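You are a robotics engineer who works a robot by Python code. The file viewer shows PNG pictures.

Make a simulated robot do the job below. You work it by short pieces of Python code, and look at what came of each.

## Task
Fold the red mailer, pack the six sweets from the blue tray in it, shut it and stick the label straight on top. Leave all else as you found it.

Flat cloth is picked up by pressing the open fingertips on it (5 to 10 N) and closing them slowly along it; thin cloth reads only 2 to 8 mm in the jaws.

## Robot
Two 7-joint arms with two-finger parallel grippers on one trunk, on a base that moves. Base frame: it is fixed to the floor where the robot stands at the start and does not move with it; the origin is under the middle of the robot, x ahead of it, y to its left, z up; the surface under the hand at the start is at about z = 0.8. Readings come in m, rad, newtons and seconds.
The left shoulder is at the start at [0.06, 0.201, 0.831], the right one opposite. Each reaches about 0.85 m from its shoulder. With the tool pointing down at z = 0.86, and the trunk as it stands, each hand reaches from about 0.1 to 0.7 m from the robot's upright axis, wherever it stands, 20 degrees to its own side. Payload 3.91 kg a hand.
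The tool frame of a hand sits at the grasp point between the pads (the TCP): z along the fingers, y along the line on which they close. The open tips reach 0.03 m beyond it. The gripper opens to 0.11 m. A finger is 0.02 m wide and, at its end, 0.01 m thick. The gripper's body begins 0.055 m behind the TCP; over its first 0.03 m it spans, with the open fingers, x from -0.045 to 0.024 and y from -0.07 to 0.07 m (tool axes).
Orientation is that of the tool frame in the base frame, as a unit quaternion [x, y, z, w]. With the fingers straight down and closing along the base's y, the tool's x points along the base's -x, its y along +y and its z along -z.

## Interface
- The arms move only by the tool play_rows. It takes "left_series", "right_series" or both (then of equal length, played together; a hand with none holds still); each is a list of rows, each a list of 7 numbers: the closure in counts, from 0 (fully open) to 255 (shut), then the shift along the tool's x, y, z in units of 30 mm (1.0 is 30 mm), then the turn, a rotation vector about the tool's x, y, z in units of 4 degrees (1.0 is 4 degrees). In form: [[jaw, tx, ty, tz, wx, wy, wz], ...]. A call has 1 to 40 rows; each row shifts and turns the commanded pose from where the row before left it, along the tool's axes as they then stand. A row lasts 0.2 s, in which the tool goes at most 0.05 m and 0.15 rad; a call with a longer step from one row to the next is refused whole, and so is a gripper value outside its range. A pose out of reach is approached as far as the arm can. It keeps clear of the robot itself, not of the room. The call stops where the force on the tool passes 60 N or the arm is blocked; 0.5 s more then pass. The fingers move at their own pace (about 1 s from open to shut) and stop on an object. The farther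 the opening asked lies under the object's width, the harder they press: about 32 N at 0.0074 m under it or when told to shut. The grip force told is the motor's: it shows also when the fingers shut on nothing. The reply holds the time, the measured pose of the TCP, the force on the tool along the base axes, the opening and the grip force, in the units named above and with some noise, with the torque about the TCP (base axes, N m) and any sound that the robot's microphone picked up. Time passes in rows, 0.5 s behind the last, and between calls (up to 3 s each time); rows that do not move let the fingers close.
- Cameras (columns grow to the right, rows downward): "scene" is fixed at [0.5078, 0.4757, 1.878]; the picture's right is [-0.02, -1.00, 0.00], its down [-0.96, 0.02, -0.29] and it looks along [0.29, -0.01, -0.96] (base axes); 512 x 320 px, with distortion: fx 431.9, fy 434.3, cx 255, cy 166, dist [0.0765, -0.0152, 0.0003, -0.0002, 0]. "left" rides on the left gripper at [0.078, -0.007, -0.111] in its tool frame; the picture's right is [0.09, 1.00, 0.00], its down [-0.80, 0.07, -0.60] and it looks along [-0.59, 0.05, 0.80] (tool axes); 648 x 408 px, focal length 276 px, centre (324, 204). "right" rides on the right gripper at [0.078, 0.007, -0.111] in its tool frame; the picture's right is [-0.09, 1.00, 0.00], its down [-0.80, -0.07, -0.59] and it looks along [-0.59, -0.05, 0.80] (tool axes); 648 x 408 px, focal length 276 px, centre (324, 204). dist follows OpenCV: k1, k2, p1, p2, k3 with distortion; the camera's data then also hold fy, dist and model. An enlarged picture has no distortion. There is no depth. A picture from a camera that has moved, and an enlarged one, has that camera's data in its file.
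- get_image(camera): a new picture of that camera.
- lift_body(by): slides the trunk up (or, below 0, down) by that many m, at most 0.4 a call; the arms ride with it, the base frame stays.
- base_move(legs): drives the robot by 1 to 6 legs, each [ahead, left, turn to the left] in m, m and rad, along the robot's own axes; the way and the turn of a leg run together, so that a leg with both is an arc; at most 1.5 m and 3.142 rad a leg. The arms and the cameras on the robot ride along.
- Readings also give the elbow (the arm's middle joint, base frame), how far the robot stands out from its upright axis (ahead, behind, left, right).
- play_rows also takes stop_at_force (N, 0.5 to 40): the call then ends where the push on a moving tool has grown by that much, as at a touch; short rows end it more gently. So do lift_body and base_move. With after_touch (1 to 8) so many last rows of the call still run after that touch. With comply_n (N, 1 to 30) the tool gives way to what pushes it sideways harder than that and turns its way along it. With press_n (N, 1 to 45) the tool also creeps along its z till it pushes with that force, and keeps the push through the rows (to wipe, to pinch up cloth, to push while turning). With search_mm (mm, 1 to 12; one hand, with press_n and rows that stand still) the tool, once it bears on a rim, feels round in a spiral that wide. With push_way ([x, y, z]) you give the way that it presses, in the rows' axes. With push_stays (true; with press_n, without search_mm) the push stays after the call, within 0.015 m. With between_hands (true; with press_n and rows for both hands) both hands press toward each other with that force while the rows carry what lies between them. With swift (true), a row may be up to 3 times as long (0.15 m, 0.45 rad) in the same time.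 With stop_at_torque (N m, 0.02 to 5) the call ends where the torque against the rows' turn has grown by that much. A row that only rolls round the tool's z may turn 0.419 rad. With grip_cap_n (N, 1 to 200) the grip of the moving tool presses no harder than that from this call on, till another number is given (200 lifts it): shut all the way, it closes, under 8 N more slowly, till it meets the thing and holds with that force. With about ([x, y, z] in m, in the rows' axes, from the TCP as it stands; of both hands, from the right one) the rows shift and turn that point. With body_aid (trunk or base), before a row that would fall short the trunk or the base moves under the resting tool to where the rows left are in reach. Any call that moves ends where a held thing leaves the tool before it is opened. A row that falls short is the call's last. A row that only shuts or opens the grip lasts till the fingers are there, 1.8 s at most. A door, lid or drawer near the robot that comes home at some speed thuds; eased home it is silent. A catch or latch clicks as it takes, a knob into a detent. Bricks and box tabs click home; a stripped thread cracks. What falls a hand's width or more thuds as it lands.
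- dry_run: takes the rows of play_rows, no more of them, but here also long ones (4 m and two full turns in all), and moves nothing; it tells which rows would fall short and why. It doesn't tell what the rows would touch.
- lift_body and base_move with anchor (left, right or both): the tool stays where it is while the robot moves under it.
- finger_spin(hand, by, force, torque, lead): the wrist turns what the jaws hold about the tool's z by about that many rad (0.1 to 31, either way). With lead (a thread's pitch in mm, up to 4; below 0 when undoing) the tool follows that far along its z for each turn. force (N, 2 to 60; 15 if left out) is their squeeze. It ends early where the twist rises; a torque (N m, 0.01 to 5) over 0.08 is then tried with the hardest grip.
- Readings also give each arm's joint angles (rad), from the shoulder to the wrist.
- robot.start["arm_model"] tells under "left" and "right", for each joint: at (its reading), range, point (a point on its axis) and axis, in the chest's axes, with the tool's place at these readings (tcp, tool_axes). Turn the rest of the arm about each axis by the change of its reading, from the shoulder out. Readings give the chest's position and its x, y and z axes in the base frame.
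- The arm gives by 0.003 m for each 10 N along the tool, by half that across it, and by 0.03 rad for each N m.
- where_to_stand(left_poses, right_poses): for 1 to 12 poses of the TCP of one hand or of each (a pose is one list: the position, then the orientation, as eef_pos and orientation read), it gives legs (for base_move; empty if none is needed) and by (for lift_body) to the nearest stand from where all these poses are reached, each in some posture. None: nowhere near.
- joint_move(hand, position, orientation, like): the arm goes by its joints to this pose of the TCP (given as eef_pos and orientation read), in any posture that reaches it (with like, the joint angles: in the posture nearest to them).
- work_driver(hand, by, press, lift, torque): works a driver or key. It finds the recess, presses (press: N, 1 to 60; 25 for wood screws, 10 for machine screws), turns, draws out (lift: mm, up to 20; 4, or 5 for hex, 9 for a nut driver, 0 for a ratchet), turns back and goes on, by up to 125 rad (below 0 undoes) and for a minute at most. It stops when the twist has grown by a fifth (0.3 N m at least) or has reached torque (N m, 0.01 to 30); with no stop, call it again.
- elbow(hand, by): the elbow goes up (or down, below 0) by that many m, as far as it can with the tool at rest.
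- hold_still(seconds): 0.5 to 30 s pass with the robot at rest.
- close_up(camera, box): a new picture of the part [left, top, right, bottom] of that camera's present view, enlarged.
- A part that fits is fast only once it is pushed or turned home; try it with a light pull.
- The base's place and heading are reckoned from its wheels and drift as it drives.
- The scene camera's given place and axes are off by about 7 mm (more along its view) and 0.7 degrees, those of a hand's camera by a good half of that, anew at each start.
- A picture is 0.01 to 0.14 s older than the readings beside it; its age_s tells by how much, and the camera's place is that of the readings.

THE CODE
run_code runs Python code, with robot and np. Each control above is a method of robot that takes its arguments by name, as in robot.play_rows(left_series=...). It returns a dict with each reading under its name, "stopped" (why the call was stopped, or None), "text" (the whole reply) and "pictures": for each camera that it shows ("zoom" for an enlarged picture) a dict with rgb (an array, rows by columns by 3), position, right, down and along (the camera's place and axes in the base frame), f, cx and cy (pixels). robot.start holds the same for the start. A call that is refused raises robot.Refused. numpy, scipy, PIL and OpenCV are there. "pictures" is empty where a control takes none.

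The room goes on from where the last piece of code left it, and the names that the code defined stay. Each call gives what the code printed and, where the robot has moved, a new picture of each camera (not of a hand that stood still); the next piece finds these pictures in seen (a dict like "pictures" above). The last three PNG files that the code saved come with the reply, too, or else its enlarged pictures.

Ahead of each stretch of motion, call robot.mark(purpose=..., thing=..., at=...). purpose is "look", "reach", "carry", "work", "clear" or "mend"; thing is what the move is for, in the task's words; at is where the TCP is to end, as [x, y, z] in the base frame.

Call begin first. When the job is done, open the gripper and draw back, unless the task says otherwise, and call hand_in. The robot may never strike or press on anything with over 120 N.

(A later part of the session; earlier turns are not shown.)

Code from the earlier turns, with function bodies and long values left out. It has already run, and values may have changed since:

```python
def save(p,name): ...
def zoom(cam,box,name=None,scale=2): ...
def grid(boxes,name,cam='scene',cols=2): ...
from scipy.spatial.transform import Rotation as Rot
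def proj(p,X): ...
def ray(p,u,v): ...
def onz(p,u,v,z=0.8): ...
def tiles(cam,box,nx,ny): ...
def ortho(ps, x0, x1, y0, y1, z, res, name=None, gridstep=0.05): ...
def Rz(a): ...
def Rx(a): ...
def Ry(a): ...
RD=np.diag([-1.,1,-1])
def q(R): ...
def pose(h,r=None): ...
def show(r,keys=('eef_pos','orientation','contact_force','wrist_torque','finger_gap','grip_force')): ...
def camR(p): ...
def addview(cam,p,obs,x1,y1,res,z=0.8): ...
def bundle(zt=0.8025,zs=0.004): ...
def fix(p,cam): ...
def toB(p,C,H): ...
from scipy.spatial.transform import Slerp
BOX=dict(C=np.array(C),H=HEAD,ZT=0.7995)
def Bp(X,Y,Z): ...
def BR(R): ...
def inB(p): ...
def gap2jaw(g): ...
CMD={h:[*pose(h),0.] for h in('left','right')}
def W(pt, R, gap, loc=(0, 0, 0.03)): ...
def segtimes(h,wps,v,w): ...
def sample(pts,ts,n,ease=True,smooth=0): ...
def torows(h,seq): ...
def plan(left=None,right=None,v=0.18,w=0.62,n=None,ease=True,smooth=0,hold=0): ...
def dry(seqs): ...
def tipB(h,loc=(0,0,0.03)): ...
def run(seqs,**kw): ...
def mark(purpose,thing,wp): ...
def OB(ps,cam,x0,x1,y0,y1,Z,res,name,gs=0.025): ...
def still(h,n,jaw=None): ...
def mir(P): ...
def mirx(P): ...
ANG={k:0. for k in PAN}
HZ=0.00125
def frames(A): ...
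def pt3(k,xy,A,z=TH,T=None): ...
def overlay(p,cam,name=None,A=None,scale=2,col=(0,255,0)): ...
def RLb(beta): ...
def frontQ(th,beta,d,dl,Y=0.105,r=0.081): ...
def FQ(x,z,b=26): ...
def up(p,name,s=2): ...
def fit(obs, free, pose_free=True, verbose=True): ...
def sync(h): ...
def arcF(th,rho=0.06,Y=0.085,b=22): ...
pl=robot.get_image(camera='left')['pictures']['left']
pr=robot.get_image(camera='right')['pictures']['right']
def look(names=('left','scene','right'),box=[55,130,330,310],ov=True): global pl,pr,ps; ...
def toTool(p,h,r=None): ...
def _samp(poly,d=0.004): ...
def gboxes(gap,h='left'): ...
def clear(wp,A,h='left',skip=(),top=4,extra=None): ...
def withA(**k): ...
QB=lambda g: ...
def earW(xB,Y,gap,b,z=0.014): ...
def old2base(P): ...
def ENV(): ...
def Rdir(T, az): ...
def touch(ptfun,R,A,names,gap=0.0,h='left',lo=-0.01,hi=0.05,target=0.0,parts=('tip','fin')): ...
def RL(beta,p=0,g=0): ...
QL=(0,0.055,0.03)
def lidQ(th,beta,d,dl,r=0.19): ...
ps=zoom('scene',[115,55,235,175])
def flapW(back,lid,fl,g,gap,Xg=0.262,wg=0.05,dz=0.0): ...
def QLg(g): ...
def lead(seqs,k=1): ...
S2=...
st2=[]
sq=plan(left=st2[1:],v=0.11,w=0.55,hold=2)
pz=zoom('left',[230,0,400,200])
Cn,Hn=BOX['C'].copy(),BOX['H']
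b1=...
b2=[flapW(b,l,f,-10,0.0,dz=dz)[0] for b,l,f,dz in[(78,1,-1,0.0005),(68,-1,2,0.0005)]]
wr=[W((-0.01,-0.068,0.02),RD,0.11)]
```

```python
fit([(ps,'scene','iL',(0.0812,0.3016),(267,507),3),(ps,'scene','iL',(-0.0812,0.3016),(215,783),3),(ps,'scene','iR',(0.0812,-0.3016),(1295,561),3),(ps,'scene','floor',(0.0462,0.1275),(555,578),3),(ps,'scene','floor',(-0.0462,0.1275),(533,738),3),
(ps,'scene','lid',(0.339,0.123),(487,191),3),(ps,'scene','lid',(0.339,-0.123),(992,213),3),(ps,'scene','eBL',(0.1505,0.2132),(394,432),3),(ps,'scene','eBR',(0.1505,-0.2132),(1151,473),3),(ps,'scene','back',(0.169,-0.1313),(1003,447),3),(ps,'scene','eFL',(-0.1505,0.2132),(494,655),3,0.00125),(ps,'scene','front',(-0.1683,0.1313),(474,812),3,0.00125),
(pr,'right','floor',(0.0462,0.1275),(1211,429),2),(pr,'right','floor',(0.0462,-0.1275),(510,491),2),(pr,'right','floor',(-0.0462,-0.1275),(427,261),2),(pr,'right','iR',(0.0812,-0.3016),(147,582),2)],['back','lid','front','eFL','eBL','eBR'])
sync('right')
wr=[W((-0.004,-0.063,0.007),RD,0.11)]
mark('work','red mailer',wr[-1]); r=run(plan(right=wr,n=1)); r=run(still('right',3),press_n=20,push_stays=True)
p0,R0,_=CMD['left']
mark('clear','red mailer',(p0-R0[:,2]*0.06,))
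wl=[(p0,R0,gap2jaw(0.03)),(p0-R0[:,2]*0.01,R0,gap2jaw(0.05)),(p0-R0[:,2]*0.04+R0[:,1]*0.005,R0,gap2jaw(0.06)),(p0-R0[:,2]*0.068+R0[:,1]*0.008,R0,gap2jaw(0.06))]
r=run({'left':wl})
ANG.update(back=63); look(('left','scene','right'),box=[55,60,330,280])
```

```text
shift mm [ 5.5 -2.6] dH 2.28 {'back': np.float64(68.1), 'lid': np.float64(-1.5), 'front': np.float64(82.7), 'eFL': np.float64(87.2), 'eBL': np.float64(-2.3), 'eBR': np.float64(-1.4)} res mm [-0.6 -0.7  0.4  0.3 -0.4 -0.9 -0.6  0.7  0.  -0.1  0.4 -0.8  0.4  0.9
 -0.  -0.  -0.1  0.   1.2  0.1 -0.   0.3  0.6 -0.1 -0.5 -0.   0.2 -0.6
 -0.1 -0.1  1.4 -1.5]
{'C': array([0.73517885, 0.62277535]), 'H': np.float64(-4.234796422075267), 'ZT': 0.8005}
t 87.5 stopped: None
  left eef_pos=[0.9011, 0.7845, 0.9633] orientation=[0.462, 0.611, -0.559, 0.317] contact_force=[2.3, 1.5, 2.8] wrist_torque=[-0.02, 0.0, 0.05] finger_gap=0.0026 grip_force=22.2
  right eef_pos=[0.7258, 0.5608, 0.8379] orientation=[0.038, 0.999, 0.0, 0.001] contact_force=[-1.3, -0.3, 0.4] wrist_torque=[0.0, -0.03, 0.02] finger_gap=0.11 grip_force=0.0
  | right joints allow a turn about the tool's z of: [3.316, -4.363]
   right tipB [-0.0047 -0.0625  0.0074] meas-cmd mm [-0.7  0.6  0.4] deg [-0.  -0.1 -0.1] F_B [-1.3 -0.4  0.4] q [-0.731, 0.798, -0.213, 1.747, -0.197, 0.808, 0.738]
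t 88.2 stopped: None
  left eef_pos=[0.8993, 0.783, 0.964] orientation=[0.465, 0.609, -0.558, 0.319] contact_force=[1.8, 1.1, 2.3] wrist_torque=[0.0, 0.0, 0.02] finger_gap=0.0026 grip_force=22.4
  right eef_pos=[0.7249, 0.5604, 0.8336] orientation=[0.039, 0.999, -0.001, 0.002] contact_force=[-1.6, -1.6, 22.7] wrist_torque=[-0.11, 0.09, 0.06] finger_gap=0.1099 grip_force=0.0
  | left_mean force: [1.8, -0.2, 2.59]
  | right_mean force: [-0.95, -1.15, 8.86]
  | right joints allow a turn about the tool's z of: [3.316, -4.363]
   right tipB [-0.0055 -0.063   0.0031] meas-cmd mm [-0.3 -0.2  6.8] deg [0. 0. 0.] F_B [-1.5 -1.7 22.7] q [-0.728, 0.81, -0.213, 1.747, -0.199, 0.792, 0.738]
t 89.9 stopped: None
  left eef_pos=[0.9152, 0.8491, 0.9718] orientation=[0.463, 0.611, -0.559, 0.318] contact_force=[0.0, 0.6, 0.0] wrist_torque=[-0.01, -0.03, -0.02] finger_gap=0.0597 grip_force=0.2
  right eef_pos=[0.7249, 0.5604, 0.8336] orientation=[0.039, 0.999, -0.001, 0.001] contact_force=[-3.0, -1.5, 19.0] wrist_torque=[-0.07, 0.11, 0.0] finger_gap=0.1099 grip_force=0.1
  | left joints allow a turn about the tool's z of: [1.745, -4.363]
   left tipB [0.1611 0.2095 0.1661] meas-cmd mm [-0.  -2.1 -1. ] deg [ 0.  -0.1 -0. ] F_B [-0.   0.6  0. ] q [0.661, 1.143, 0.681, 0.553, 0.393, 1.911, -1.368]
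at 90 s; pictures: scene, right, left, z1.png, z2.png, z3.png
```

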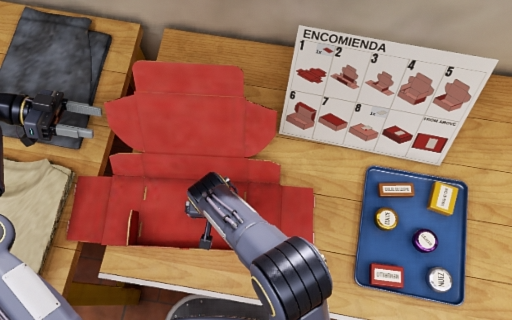

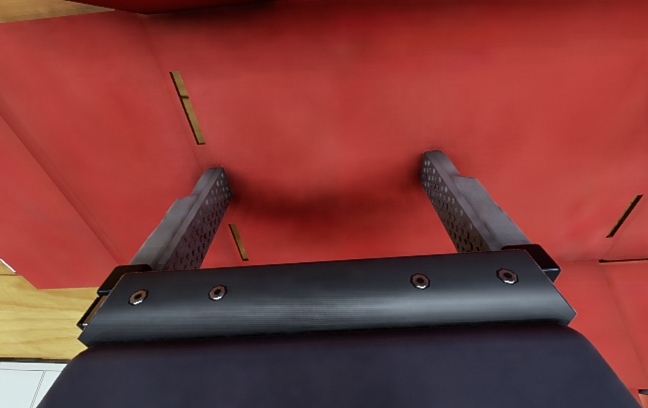

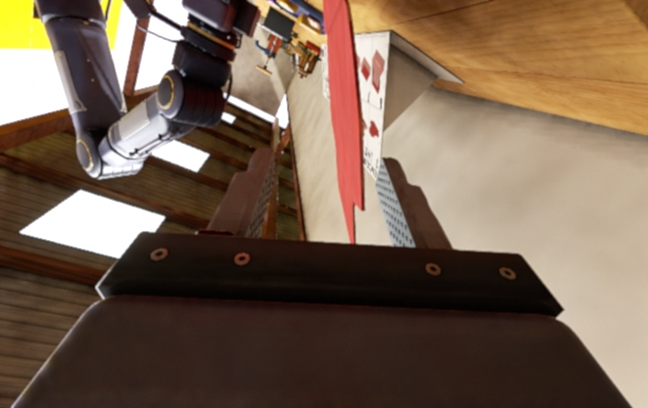

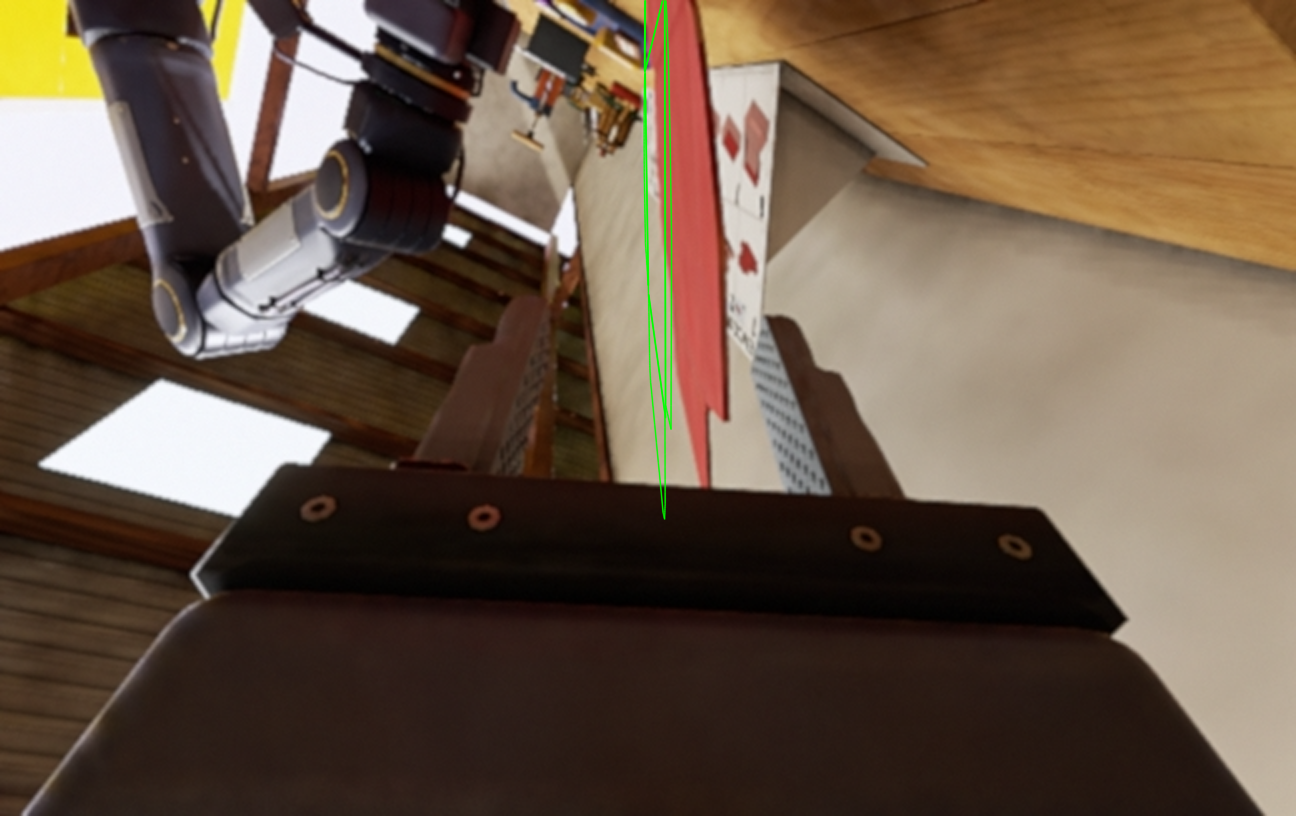

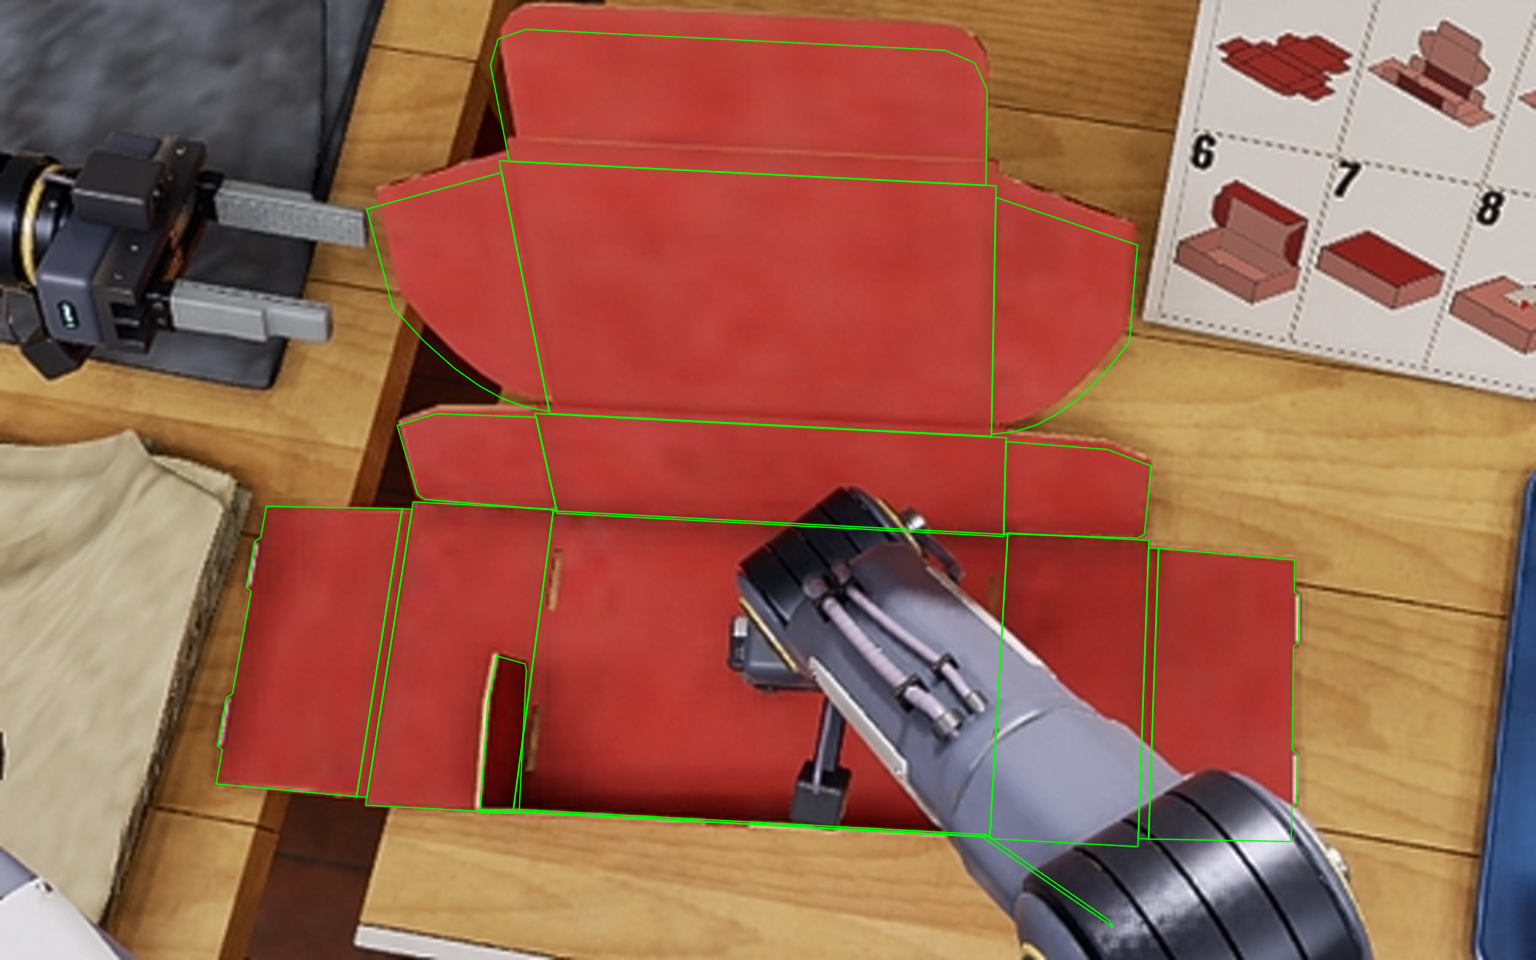

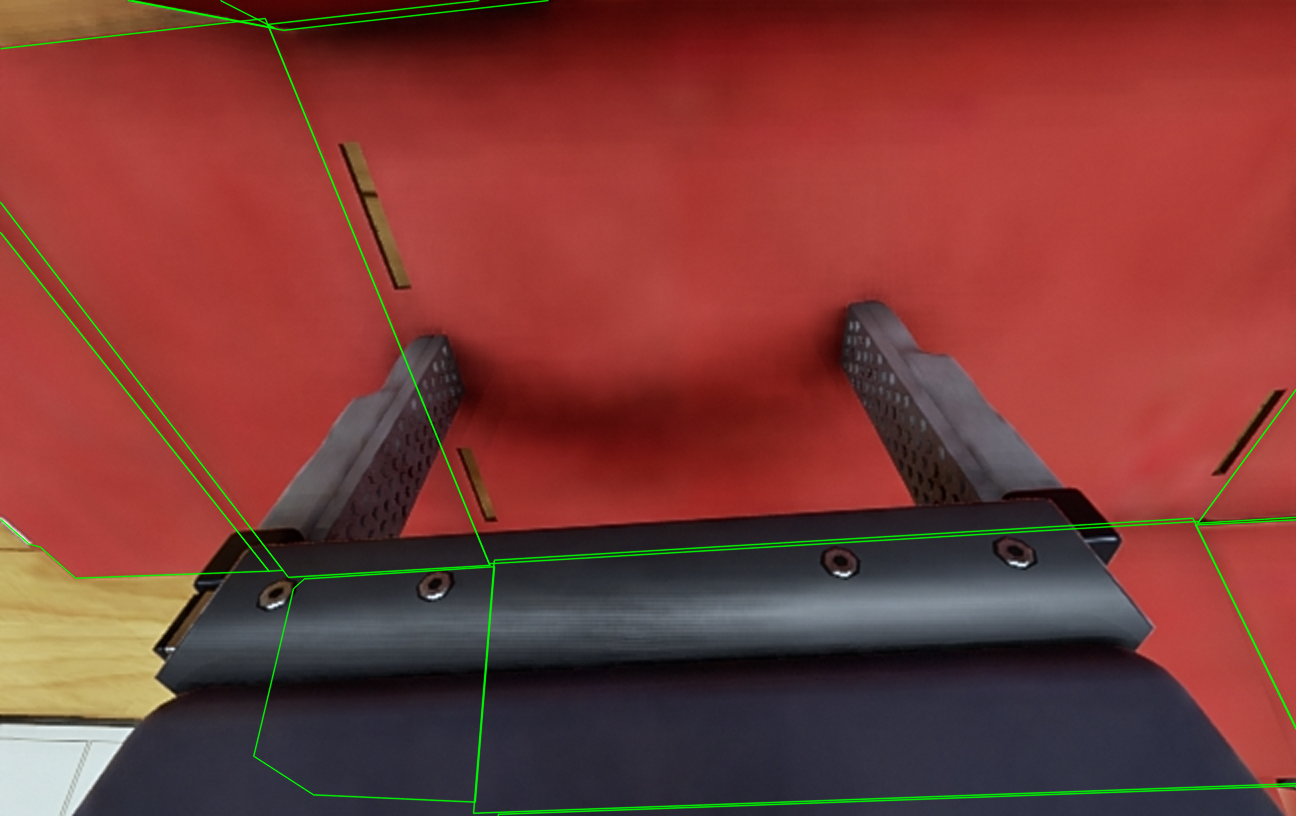

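```python
fit([(ps,'scene','iL',(0.0812,0.3016),(267,507),3),(ps,'scene','iR',(0.0812,-0.3016),(1295,561),3),(ps,'scene','iL',(-0.0812,0.3016),(216,783),3),
(ps,'scene','lid',(0.339,0.123),(509,138),3),(ps,'scene','lid',(0.339,-0.123),(998,161),3),(ps,'scene','eBL',(0.1505,0.2132),(401,420),3),(ps,'scene','eBR',(0.1505,-0.2132),(1151,458),3),(ps,'scene','back',(0.169,-0.1313),(1005,433),3),(ps,'scene','fL',(0.307,0.195),(378,190),3),(pl,'left','fL',(0.307,0.195),(724,420),2,0.00125),
(pr,'right','floor',(0.0462,0.1275),(1249,432),2),(pr,'right','floor',(0.0462,-0.1275),(476,485),2),(pr,'right','floor',(-0.0462,-0.1275),(375,216),2)],['back','lid','fL','eBL','eBR'])
def Raxis(zdir,ydir):
    z=np.array(zdir,float); z/=np.linalg.norm(z); y=np.array(ydir,float); y-=z*(y@z); y/=np.linalg.norm(y); return np.stack([np.cross(y,z),y,z],1)
def backear(e,s,a,side=1,rho=0.06,target=0.0,back=None,ydir=None):
    # wall frame in flat coordinates: x=up the wall, y, z=inner normal
    A=withA(**{('eBL' if side>0 else 'eBR'):e}); 
    if back is not None: A['back']=back
    Rw,tw=frames(A)['back']; t=np.radians(e)
    dirv=np.array([0,side*np.cos(t),np.sin(t)]); nout=np.array([0,side*np.sin(t),-np.cos(t)])
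    base=np.array([0.0875+s,side*0.131,HZ])+rho*dirv
    R=Raxis(-(Rw@np.array([a[2],side*a[1],a[0]])),ydir if ydir is not None else Rw@np.array([0,0,-side*1.0]))
    h='left' if side>0 else 'right'
    P=touch(lambda q_:Rw@(base+q_*nout)+tw,R,A,['eBL' if side>0 else 'eBR'],h=h,hi=0.035,target=target)
    return W(P,R,0.0),A
```

```text
shift mm [-1.   0.2] dH -0.04 {'back': np.float64(59.6), 'lid': np.float64(-4.2), 'fL': np.float64(2.8), 'eBL': np.float64(-4.0), 'eBR': np.float64(-4.4)} res mm [-0.8  0.1 -0.5  0.4 -0.5  1.1  0.5 -0.4  0.1  0.6 -0.7 -0.4 -0.3  0.
  0.6  0.1 -0.6 -0.4  0.1  1.7 -1.3  0.4 -0.7 -0.1 -0.9  0.3]
{'C': array([0.73413074, 0.62296223]), 'H': np.float64(-4.273674725950607), 'ZT': 0.8005}
at 90 s; pictures: none, as the robot has not moved
```

```python
Yd=(0,1,-0.5)
EB=[(-4,0.034,(-0.05,0.72,0.7),59.6,6),(15,0.028,(0.05,0.7,0.7),62,0),(40,0.02,(0.18,0.66,0.72),64,0),(65,0.016,(0.3,0.58,0.75),64,0),(90,0.015,(0.42,0.5,0.75),61,0),(115,0.015,(0.52,0.42,0.74),58,0),(140,0.015,(0.6,0.34,0.72),56,0),(158,0.015,(0.63,0.3,0.72),55,0),(169,0.015,(0.64,0.28,0.72),55,0)]
eb=[]
for e,s,a,bk,tg in EB:
    w_,A=backear(e,s,a,back=bk,target=tg,ydir=Yd); eb.append(w_)
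    print(e,np.round(inB(w_[0]+w_[1][:,2]*0.03),3),[c for c in clear(w_,A,extra=ENV(),top=12) if not(c[2]=='eBL' and c[1][:3] in('tip','fin'))][:3], clear(w_,A,top=1))
sync('left'); CMD['left'][2]=gap2jaw(0.06)
R0=eb[0][1]; t0=inB(eb[0][0]+R0[:,2]*0.03)
Rm=Slerp([0,1],Rot.from_matrix([CMD['left'][1],R0]))(0.6).as_matrix()
app=[(Bp(0.15,0.24,0.105)-Rm[:,2]*0.03,Rm,255.),(eb[0][0]-R0[:,2]*0.05+BR(np.eye(3))@np.array([0.004,0,0]),R0,255.),eb[0]]
sq=lead(plan(left=app,v=0.15),2)
print([clear(w_,ANG,top=1,extra=ENV())[0] for w_ in sq['left']])
dry({'left':sq['left']+eb[1:]})
```

```text
-4 [0.127 0.189 0.018] [(-1.3, 'body', 'jeans'), (6.9, 'tipp', 'table'), (11.2, 'body', 'ltable')] [(6.1, 'finm', 'eBL')]
15 [0.1   0.193 0.027] [(3.8, 'body', 'shirt'), (13.5, 'body', 'jeans'), (17.0, 'tipp', 'table')] [(0.0, 'finm', 'eBL')]
40 [0.071 0.185 0.032] [(18.8, 'body', 'shirt'), (21.3, 'tipp', 'oL'), (23.7, 'tipp', 'table')] [(0.1, 'finm', 'eBL')]
65 [0.05  0.167 0.037] [(28.5, 'tipp', 'oL'), (30.9, 'tipp', 'table'), (31.4, 'tipp', 'wedge')] [(0.0, 'tipm', 'eBL')]
90 [0.042 0.141 0.043] [(35.9, 'tipp', 'oL'), (38.4, 'tipp', 'table'), (39.2, 'tipp', 'floor')] [(-0.0, 'tipm', 'eBL')]
115 [0.045 0.116 0.045] [(38.2, 'tipp', 'floor'), (39.2, 'tipp', 'oL'), (40.7, 'tipp', 'table')] [(0.1, 'tipm', 'eBL')]
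140 [0.057 0.092 0.04 ] [(33.1, 'tipp', 'floor'), (35.6, 'tipp', 'table'), (36.5, 'tipm', 'floor')] [(0.1, 'tipm', 'eBL')]
158 [0.071 0.079 0.031] [(21.3, 'tipp', 'back'), (22.9, 'tipm', 'back'), (25.0, 'tipp', 'floor')] [(0.1, 'tipm', 'eBL')]
169 [0.08  0.074 0.025] [(10.0, 'tipp', 'back'), (11.4, 'tipm', 'back'), (18.5, 'tipp', 'floor')] [(0.0, 'tipm', 'eBL')]
[(14.2, 'tipp', 'fL'), (18.1, 'tipp', 'fL'), (21.8, 'tipp', 'fL'), (25.4, 'tipp', 'fL'), (27.8, 'tipm', 'fL'), (30.4, 'tipm', 'fL'), (34.6, 'tipm', 'fL'), (40.4, 'tipm', 'fL'), (44.2, 'tipm', 'fL'), (42.9, 'tipp', 'eBL'), (35.4, 'tipp', 'eBL'), (27.3, 'body', 'jeans'), (16.6, 'body', 'jeans'), (4.6, 'body', 'jeans'), (-1.8, 'body', 'jeans'), (-1.3, 'body', 'jeans')]
dry(24 rows): left hand would fall short: row 8, 9, 10, 11, 12, 13, 14, 15 (row 8: joint 6 at its end (1 is at the shoulder); short by 0.004 m and 0.07 rad; another posture of the arm reaches the last pose; with body_aid the robot looks for a place from which the rows are in reach)
at 90 s; pictures: scene
```

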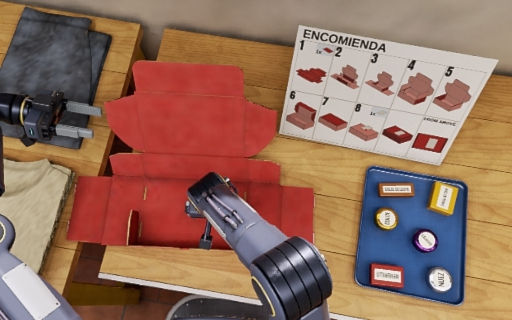

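```python
def mk(EB):
    eb=[]
    for e,s,a,bk,tg,yd in EB:
        w_,A=backear(e,s,a,back=bk,target=tg,ydir=yd,rho=0.058); eb.append(w_)
        print(e,np.round(inB(w_[0]+w_[1][:,2]*0.03),3),[c for c in clear(w_,A,extra=ENV(),top=12) if not(c[2]=='eBL' and c[1][:3] in('tip','fin'))][:3], clear(w_,A,top=1))
    return eb
EB=[(-4,0.046,(0.16,0.62,0.77),59.6,6,(0.6,1,-0.5)),(15,0.036,(0.18,0.62,0.76),68,0,(0.5,1,-0.5)),(40,0.024,(0.22,0.62,0.75),68,0,(0.3,1,-0.5)),(65,0.016,(0.3,0.58,0.75),66,0,(0.15,1,-0.5)),(90,0.015,(0.42,0.5,0.75),61,0,Yd),(115,0.015,(0.52,0.42,0.74),58,0,Yd),(140,0.015,(0.6,0.34,0.72),56,0,Yd),(158,0.015,(0.63,0.3,0.72),55,0,Yd),(170,0.015,(0.64,0.28,0.72),55,0,Yd)]
eb=mk(EB)
R0=eb[0][1]
Rm=Slerp([0,1],Rot.from_matrix([CMD['left'][1],R0]))(0.7).as_matrix()
app=[(Bp(0.162,0.232,0.10)-Rm[:,2]*0.03,Rm,255.),(eb[0][0]-R0[:,2]*0.04+BR(np.eye(3))@np.array([0.008,0,0]),R0,255.),eb[0]]
sq=lead(plan(left=app,v=0.15),2)
print([clear(w_,ANG,top=1,extra=ENV())[0] for w_ in sq['left']])
dry({'left':sq['left']+eb[1:]})
```

```text
-4 [0.142 0.187 0.023] [(-0.1, 'body', 'fL'), (15.1, 'tipp', 'table'), (20.6, 'tipp', 'wedge')] [(-0.1, 'body', 'fL')]
15 [0.106 0.193 0.033] [(20.6, 'body', 'shirt'), (24.1, 'body', 'fL'), (25.0, 'tipp', 'table')] [(0.1, 'finm', 'eBL')]
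40 [0.073 0.185 0.033] [(23.6, 'tipp', 'oL'), (26.0, 'tipp', 'table'), (26.7, 'tipp', 'wedge')] [(0.1, 'finm', 'eBL')]
65 [0.05  0.166 0.035] [(26.5, 'tipp', 'oL'), (29.0, 'tipp', 'table'), (30.1, 'tipp', 'wedge')] [(0.1, 'tipm', 'eBL')]
90 [0.044 0.141 0.042] [(34.9, 'tipp', 'oL'), (37.4, 'tipp', 'table'), (38.3, 'tipp', 'floor')] [(0.0, 'tipm', 'eBL')]
115 [0.047 0.116 0.044] [(37.1, 'tipp', 'floor'), (38.0, 'tipp', 'oL'), (39.6, 'tipp', 'table')] [(0.1, 'tipm', 'eBL')]
140 [0.058 0.093 0.039] [(32.2, 'tipp', 'floor'), (34.7, 'tipp', 'table'), (35.1, 'tipp', 'back')] [(0.1, 'tipm', 'eBL')]
158 [0.071 0.081 0.031] [(20.8, 'tipp', 'back'), (22.2, 'tipm', 'back'), (24.6, 'tipp', 'floor')] [(0.1, 'tipm', 'eBL')]
170 [0.081 0.075 0.024] [(8.7, 'tipp', 'back'), (10.1, 'tipm', 'back'), (17.7, 'tipp', 'floor')] [(0.1, 'tipm', 'eBL')]
[(13.7, 'tipp', 'fL'), (16.7, 'tipp', 'fL'), (19.7, 'tipp', 'fL'), (20.5, 'tipm', 'fL'), (22.0, 'tipm', 'fL'), (27.4, 'tipm', 'fL'), (34.8, 'tipm', 'fL'), (37.7, 'finm', 'fL'), (29.6, 'tipm', 'eBL'), (17.1, 'body', 'fL'), (2.3, 'body', 'fL'), (-0.1, 'body', 'fL')]
dry(20 rows): every row is in reach
at 90 s; pictures: scene
```

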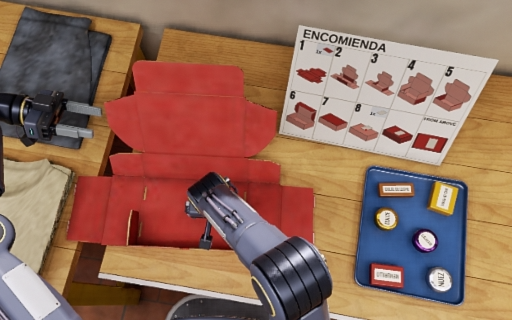

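```python
best=[]
for s in (0.038,0.044):
  for a in ((0.14,0.65,0.75),(0.14,0.69,0.71)):
    for yx in (-0.3,0.2,0.6,1.2):
      w_,A=backear(-4,s,a,back=59.6,target=5,ydir=(yx,1,-0.5),rho=0.061)
      c=[c for c in clear(w_,A,extra=ENV(),top=14) if not(c[2]=='eBL' and c[1][:3] in('tip','fin'))][0]
      best.append((c,s,a,yx))
for b in sorted(best,reverse=True)[:8]: print(b)
```

```text
((12.0, 'tipp', 'table'), 0.044, (0.14, 0.65, 0.75), 1.2)
((11.5, 'tipp', 'table'), 0.044, (0.14, 0.69, 0.71), 1.2)
((10.7, 'body', 'fL'), 0.044, (0.14, 0.69, 0.71), 0.2)
((10.7, 'body', 'fL'), 0.044, (0.14, 0.69, 0.71), -0.3)
((10.6, 'body', 'jeans'), 0.044, (0.14, 0.69, 0.71), 0.6)
((9.5, 'body', 'jeans'), 0.038, (0.14, 0.69, 0.71), -0.3)
((9.0, 'body', 'fL'), 0.038, (0.14, 0.65, 0.75), 0.2)
((8.9, 'tipp', 'table'), 0.038, (0.14, 0.69, 0.71), 0.2)
at 90 s; pictures: none, as the robot has not moved
```

```python
w0,A=backear(-4,0.044,(0.14,0.69,0.71),back=59.6,target=5,ydir=(0.2,1,-0.5),rho=0.061)
w1,A=backear(12,0.036,(0.18,0.67,0.72),back=68,target=0,ydir=(0.2,1,-0.5),rho=0.06)
w2,A=backear(40,0.024,(0.22,0.63,0.74),back=68,target=0,ydir=(0.15,1,-0.5),rho=0.059)
eb[:3]=[w0,w1,w2]
R0=w0[1]; Rm=Slerp([0,1],Rot.from_matrix([CMD['left'][1],R0]))(0.7).as_matrix()
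app=[(Bp(0.162,0.235,0.10)-Rm[:,2]*0.03,Rm,255.),(w0[0]-R0[:,2]*0.04+BR(np.eye(3))@np.array([0.004,0,0]),R0,255.),w0]
sq=lead(plan(left=app,v=0.15),2)
mc=min([clear(w_,ANG,top=1,extra=ENV())[0] for w_ in sq['left']]); print(mc)
d=robot.dry_run(left_series=torows('left',sq['left']+eb[1:]))['text']; print(d)
if 'every row' in d and mc[0]>3:
    mark('reach','red mailer',w0); r=run(sq)
    if np.linalg.norm(r['left_contact_force'])<2:
        mark('work','red mailer',eb[-1]); r=run(plan(left=eb[1:],v=0.09,hold=1))
ANG.update(eBL=168,back=57); look(('left','scene','right'),box=[55,60,330,280])
```

```text
(5.0, 'finm', 'eBL')
every row is in reach
t 92.9 stopped: None
  left eef_pos=[0.8948, 0.8213, 0.8445] orientation=[0.129, 0.908, -0.383, -0.107] contact_force=[-0.2, -1.1, 0.6] wrist_torque=[-0.03, -0.01, -0.01] finger_gap=0.0002 grip_force=23.9
  right eef_pos=[0.7249, 0.5604, 0.8336] orientation=[0.039, 0.999, -0.001, 0.001] contact_force=[-3.2, -1.6, 20.4] wrist_torque=[-0.04, 0.1, 0.04] finger_gap=0.1099 grip_force=0.1
  | left joints allow a turn about the tool's z of: [2.793, -3.665]
   left tipB [0.1382 0.1891 0.0235] meas-cmd mm [ 0.3 -0.8  0.8] deg [ 0.   0.1 -0.3] F_B [-0.1 -1.1  0.6] q [0.459, 1.073, 0.253, 0.775, 0.103, 1.688, -0.475]
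t 96.3 stopped: None
  left eef_pos=[0.8182, 0.7005, 0.8544] orientation=[0.019, 0.988, -0.144, 0.048] contact_force=[-0.4, -0.2, 1.4] wrist_torque=[-0.01, -0.02, 0.01] finger_gap=0.0002 grip_force=24.0
  right eef_pos=[0.725, 0.5604, 0.8336] orientation=[0.038, 0.999, -0.001, 0.001] contact_force=[-2.0, -0.4, 19.5] wrist_torque=[-0.07, 0.11, 0.04] finger_gap=0.1099 grip_force=0.1
  | left joints allow a turn about the tool's z of: [3.84, -3.84]
   left tipB [0.0814 0.0752 0.0253] meas-cmd mm [ 0.1 -0.1  1.4] deg [0. 0. 0.] F_B [-0.4 -0.2  1.4] q [0.051, 0.581, 0.08, 1.737, -0.168, 0.726, 0.136]
at 96 s; pictures: scene, left, z1.png, z2.png, z3.png
```

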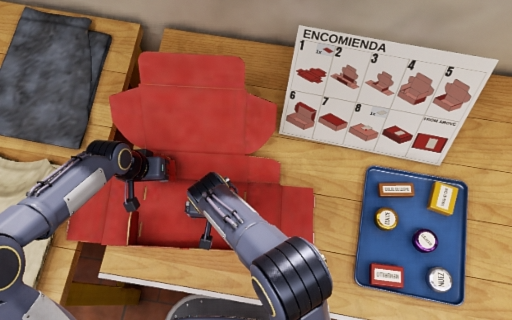

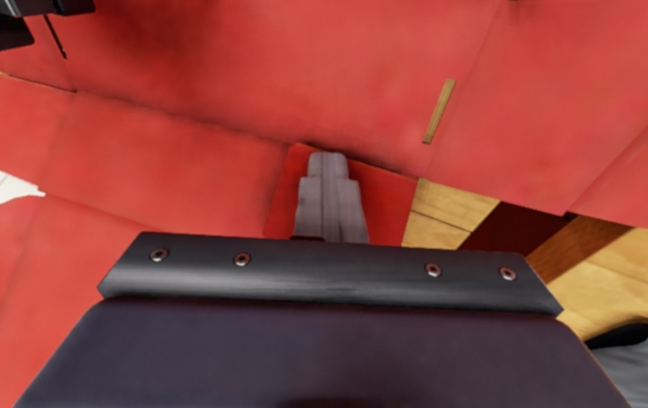

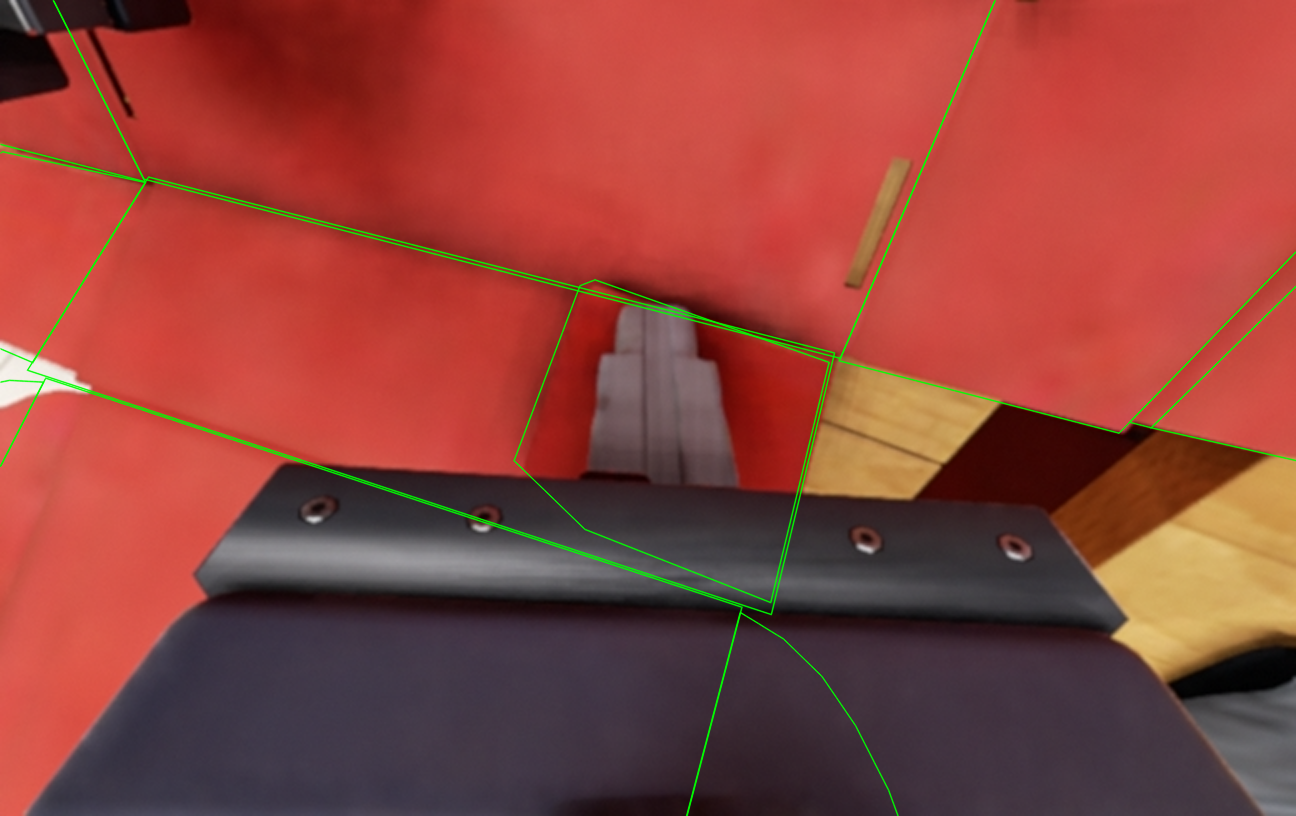

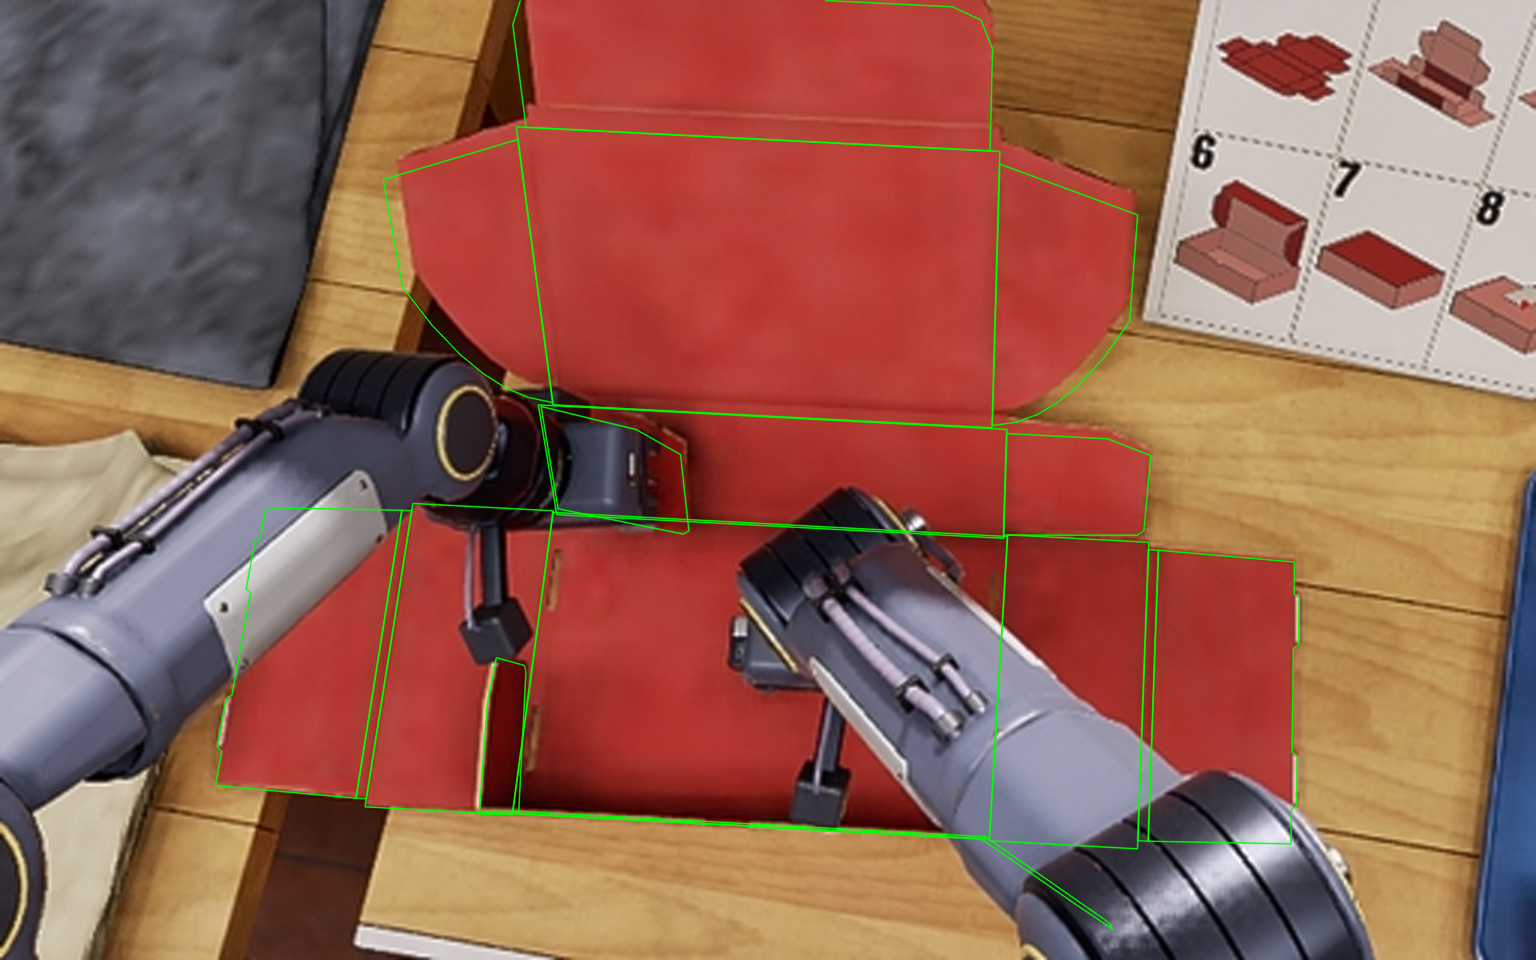

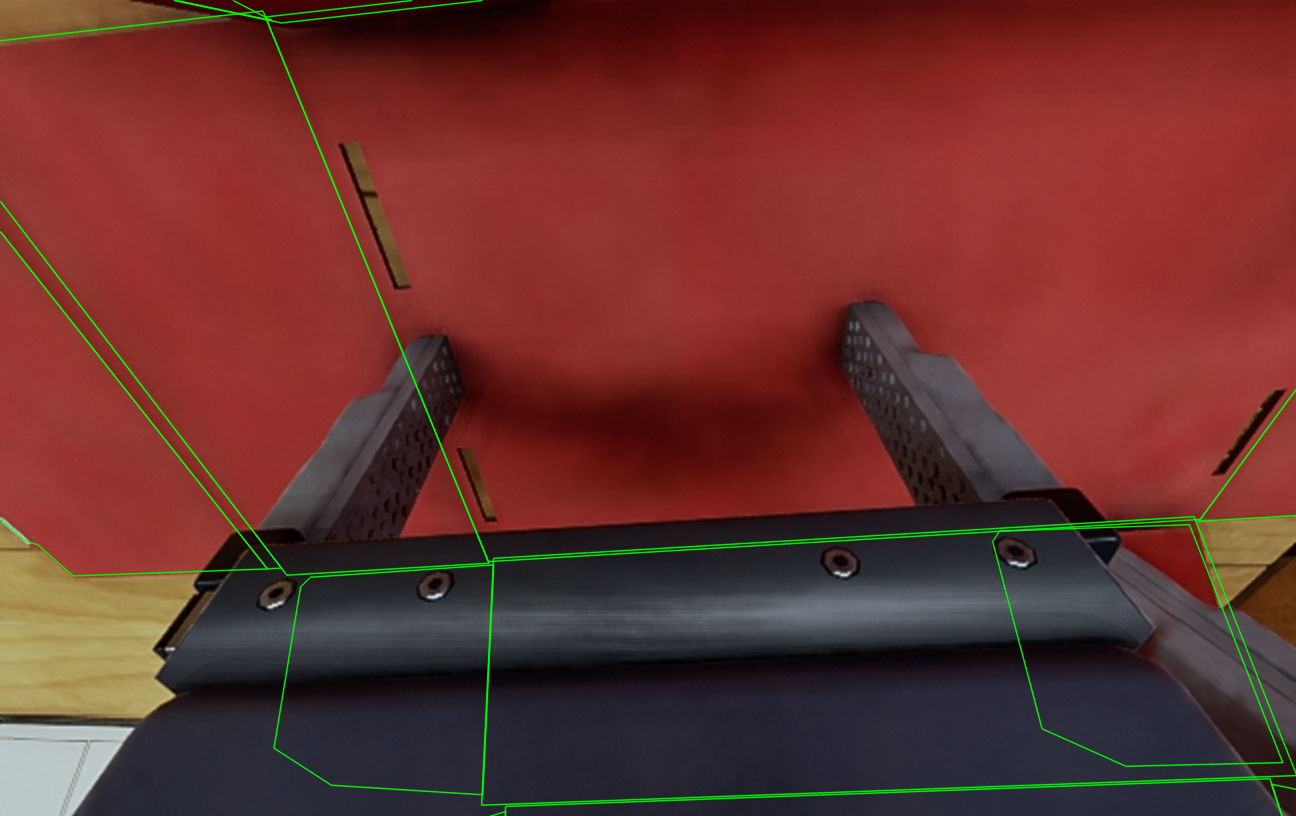

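```python
E_=ENV(); 
for k in('ltable','wedge'):
    P=E_[k]; m=np.abs(P[:,0])<0.003; print(k,P[m][:,1].min())
out=[eb[7],eb[6],eb[5],eb[4],W((0.04,0.175,0.05),RL(28),0.0)]
mark('clear','red mailer',out[-1]); r=run(plan(left=out,v=0.14))
sync('right'); p0,R0,j0=CMD['right']
wr=[(p0+BR(np.eye(3))@np.array([0,-0.078,0]),R0,j0)]
wl=[W((0.02,0.205,0.075),RL(27),0.04),W((0.0,0.245,0.05),RL(27),0.11,QL)]
mark('work','red mailer',wr[-1]); r=run(lead(plan(left=wl,right=wr,n=8),1))
BOX['C']=BOX['C']+Rz(BOX['H'])[:2,:2]@np.array([0,-0.075]); ANG.update(eBL=86,back=59)
look(('left','scene','right'),box=[75,60,350,280])
```

```text
ltable 0.2616794800585457
wedge 0.19183867528223578
t 97.8 stopped: None
  left eef_pos=[0.7893, 0.8102, 0.8788] orientation=[0.037, 0.97, -0.24, -0.009] contact_force=[0.8, 0.0, 0.3] wrist_torque=[0.0, -0.02, -0.03] finger_gap=0.0002 grip_force=23.4
  right eef_pos=[0.725, 0.5604, 0.8336] orientation=[0.038, 0.999, -0.001, 0.001] contact_force=[-3.0, -1.4, 20.1] wrist_torque=[-0.04, 0.12, 0.04] finger_gap=0.1099 grip_force=0.1
  | left joints allow a turn about the tool's z of: [3.491, -4.014]
   left tipB [0.041  0.1768 0.0518] meas-cmd mm [1.2 1.7 1.8] deg [ 0.2 -0.  -0.1] F_B [0.8 0.1 0.3] q [0.443, 0.496, 0.182, 1.649, 0.047, 1.049, -0.323]
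t 99.8 stopped: None
  left eef_pos=[0.7496, 0.833, 0.9035] orientation=[0.036, 0.971, -0.235, -0.01] contact_force=[0.2, -1.0, 0.1] wrist_torque=[-0.02, -0.02, 0.01] finger_gap=0.1102 grip_force=0.0
  right eef_pos=[0.7212, 0.4876, 0.8332] orientation=[0.038, 0.999, 0.0, 0.003] contact_force=[0.2, 6.7, 21.9] wrist_torque=[-0.12, 0.08, 0.01] finger_gap=0.1096 grip_force=0.0
  | left joints allow a turn about the tool's z of: [3.665, -4.189]
  | right joints allow a turn about the tool's z of: [3.491, -4.189]
   left tipB [-0.0003  0.1969  0.0763] meas-cmd mm [-0.2  1.   1.3] deg [-0.2  0.2 -0. ] F_B [ 0.3 -1.   0.1] q [0.496, 0.356, 0.171, 1.742, 0.059, 1.098, -0.375]
   right tipB [-0.0026 -0.1359  0.0027] meas-cmd mm [1.6 4.8 5.6] deg [ 0.1 -0.2  0. ] F_B [-0.3  6.7 21.9] q [-0.613, 0.691, -0.251, 1.881, -0.244, 0.733, 0.616]
at 100 s; pictures: scene, right, left, z1.png, z2.png, z3.png
```

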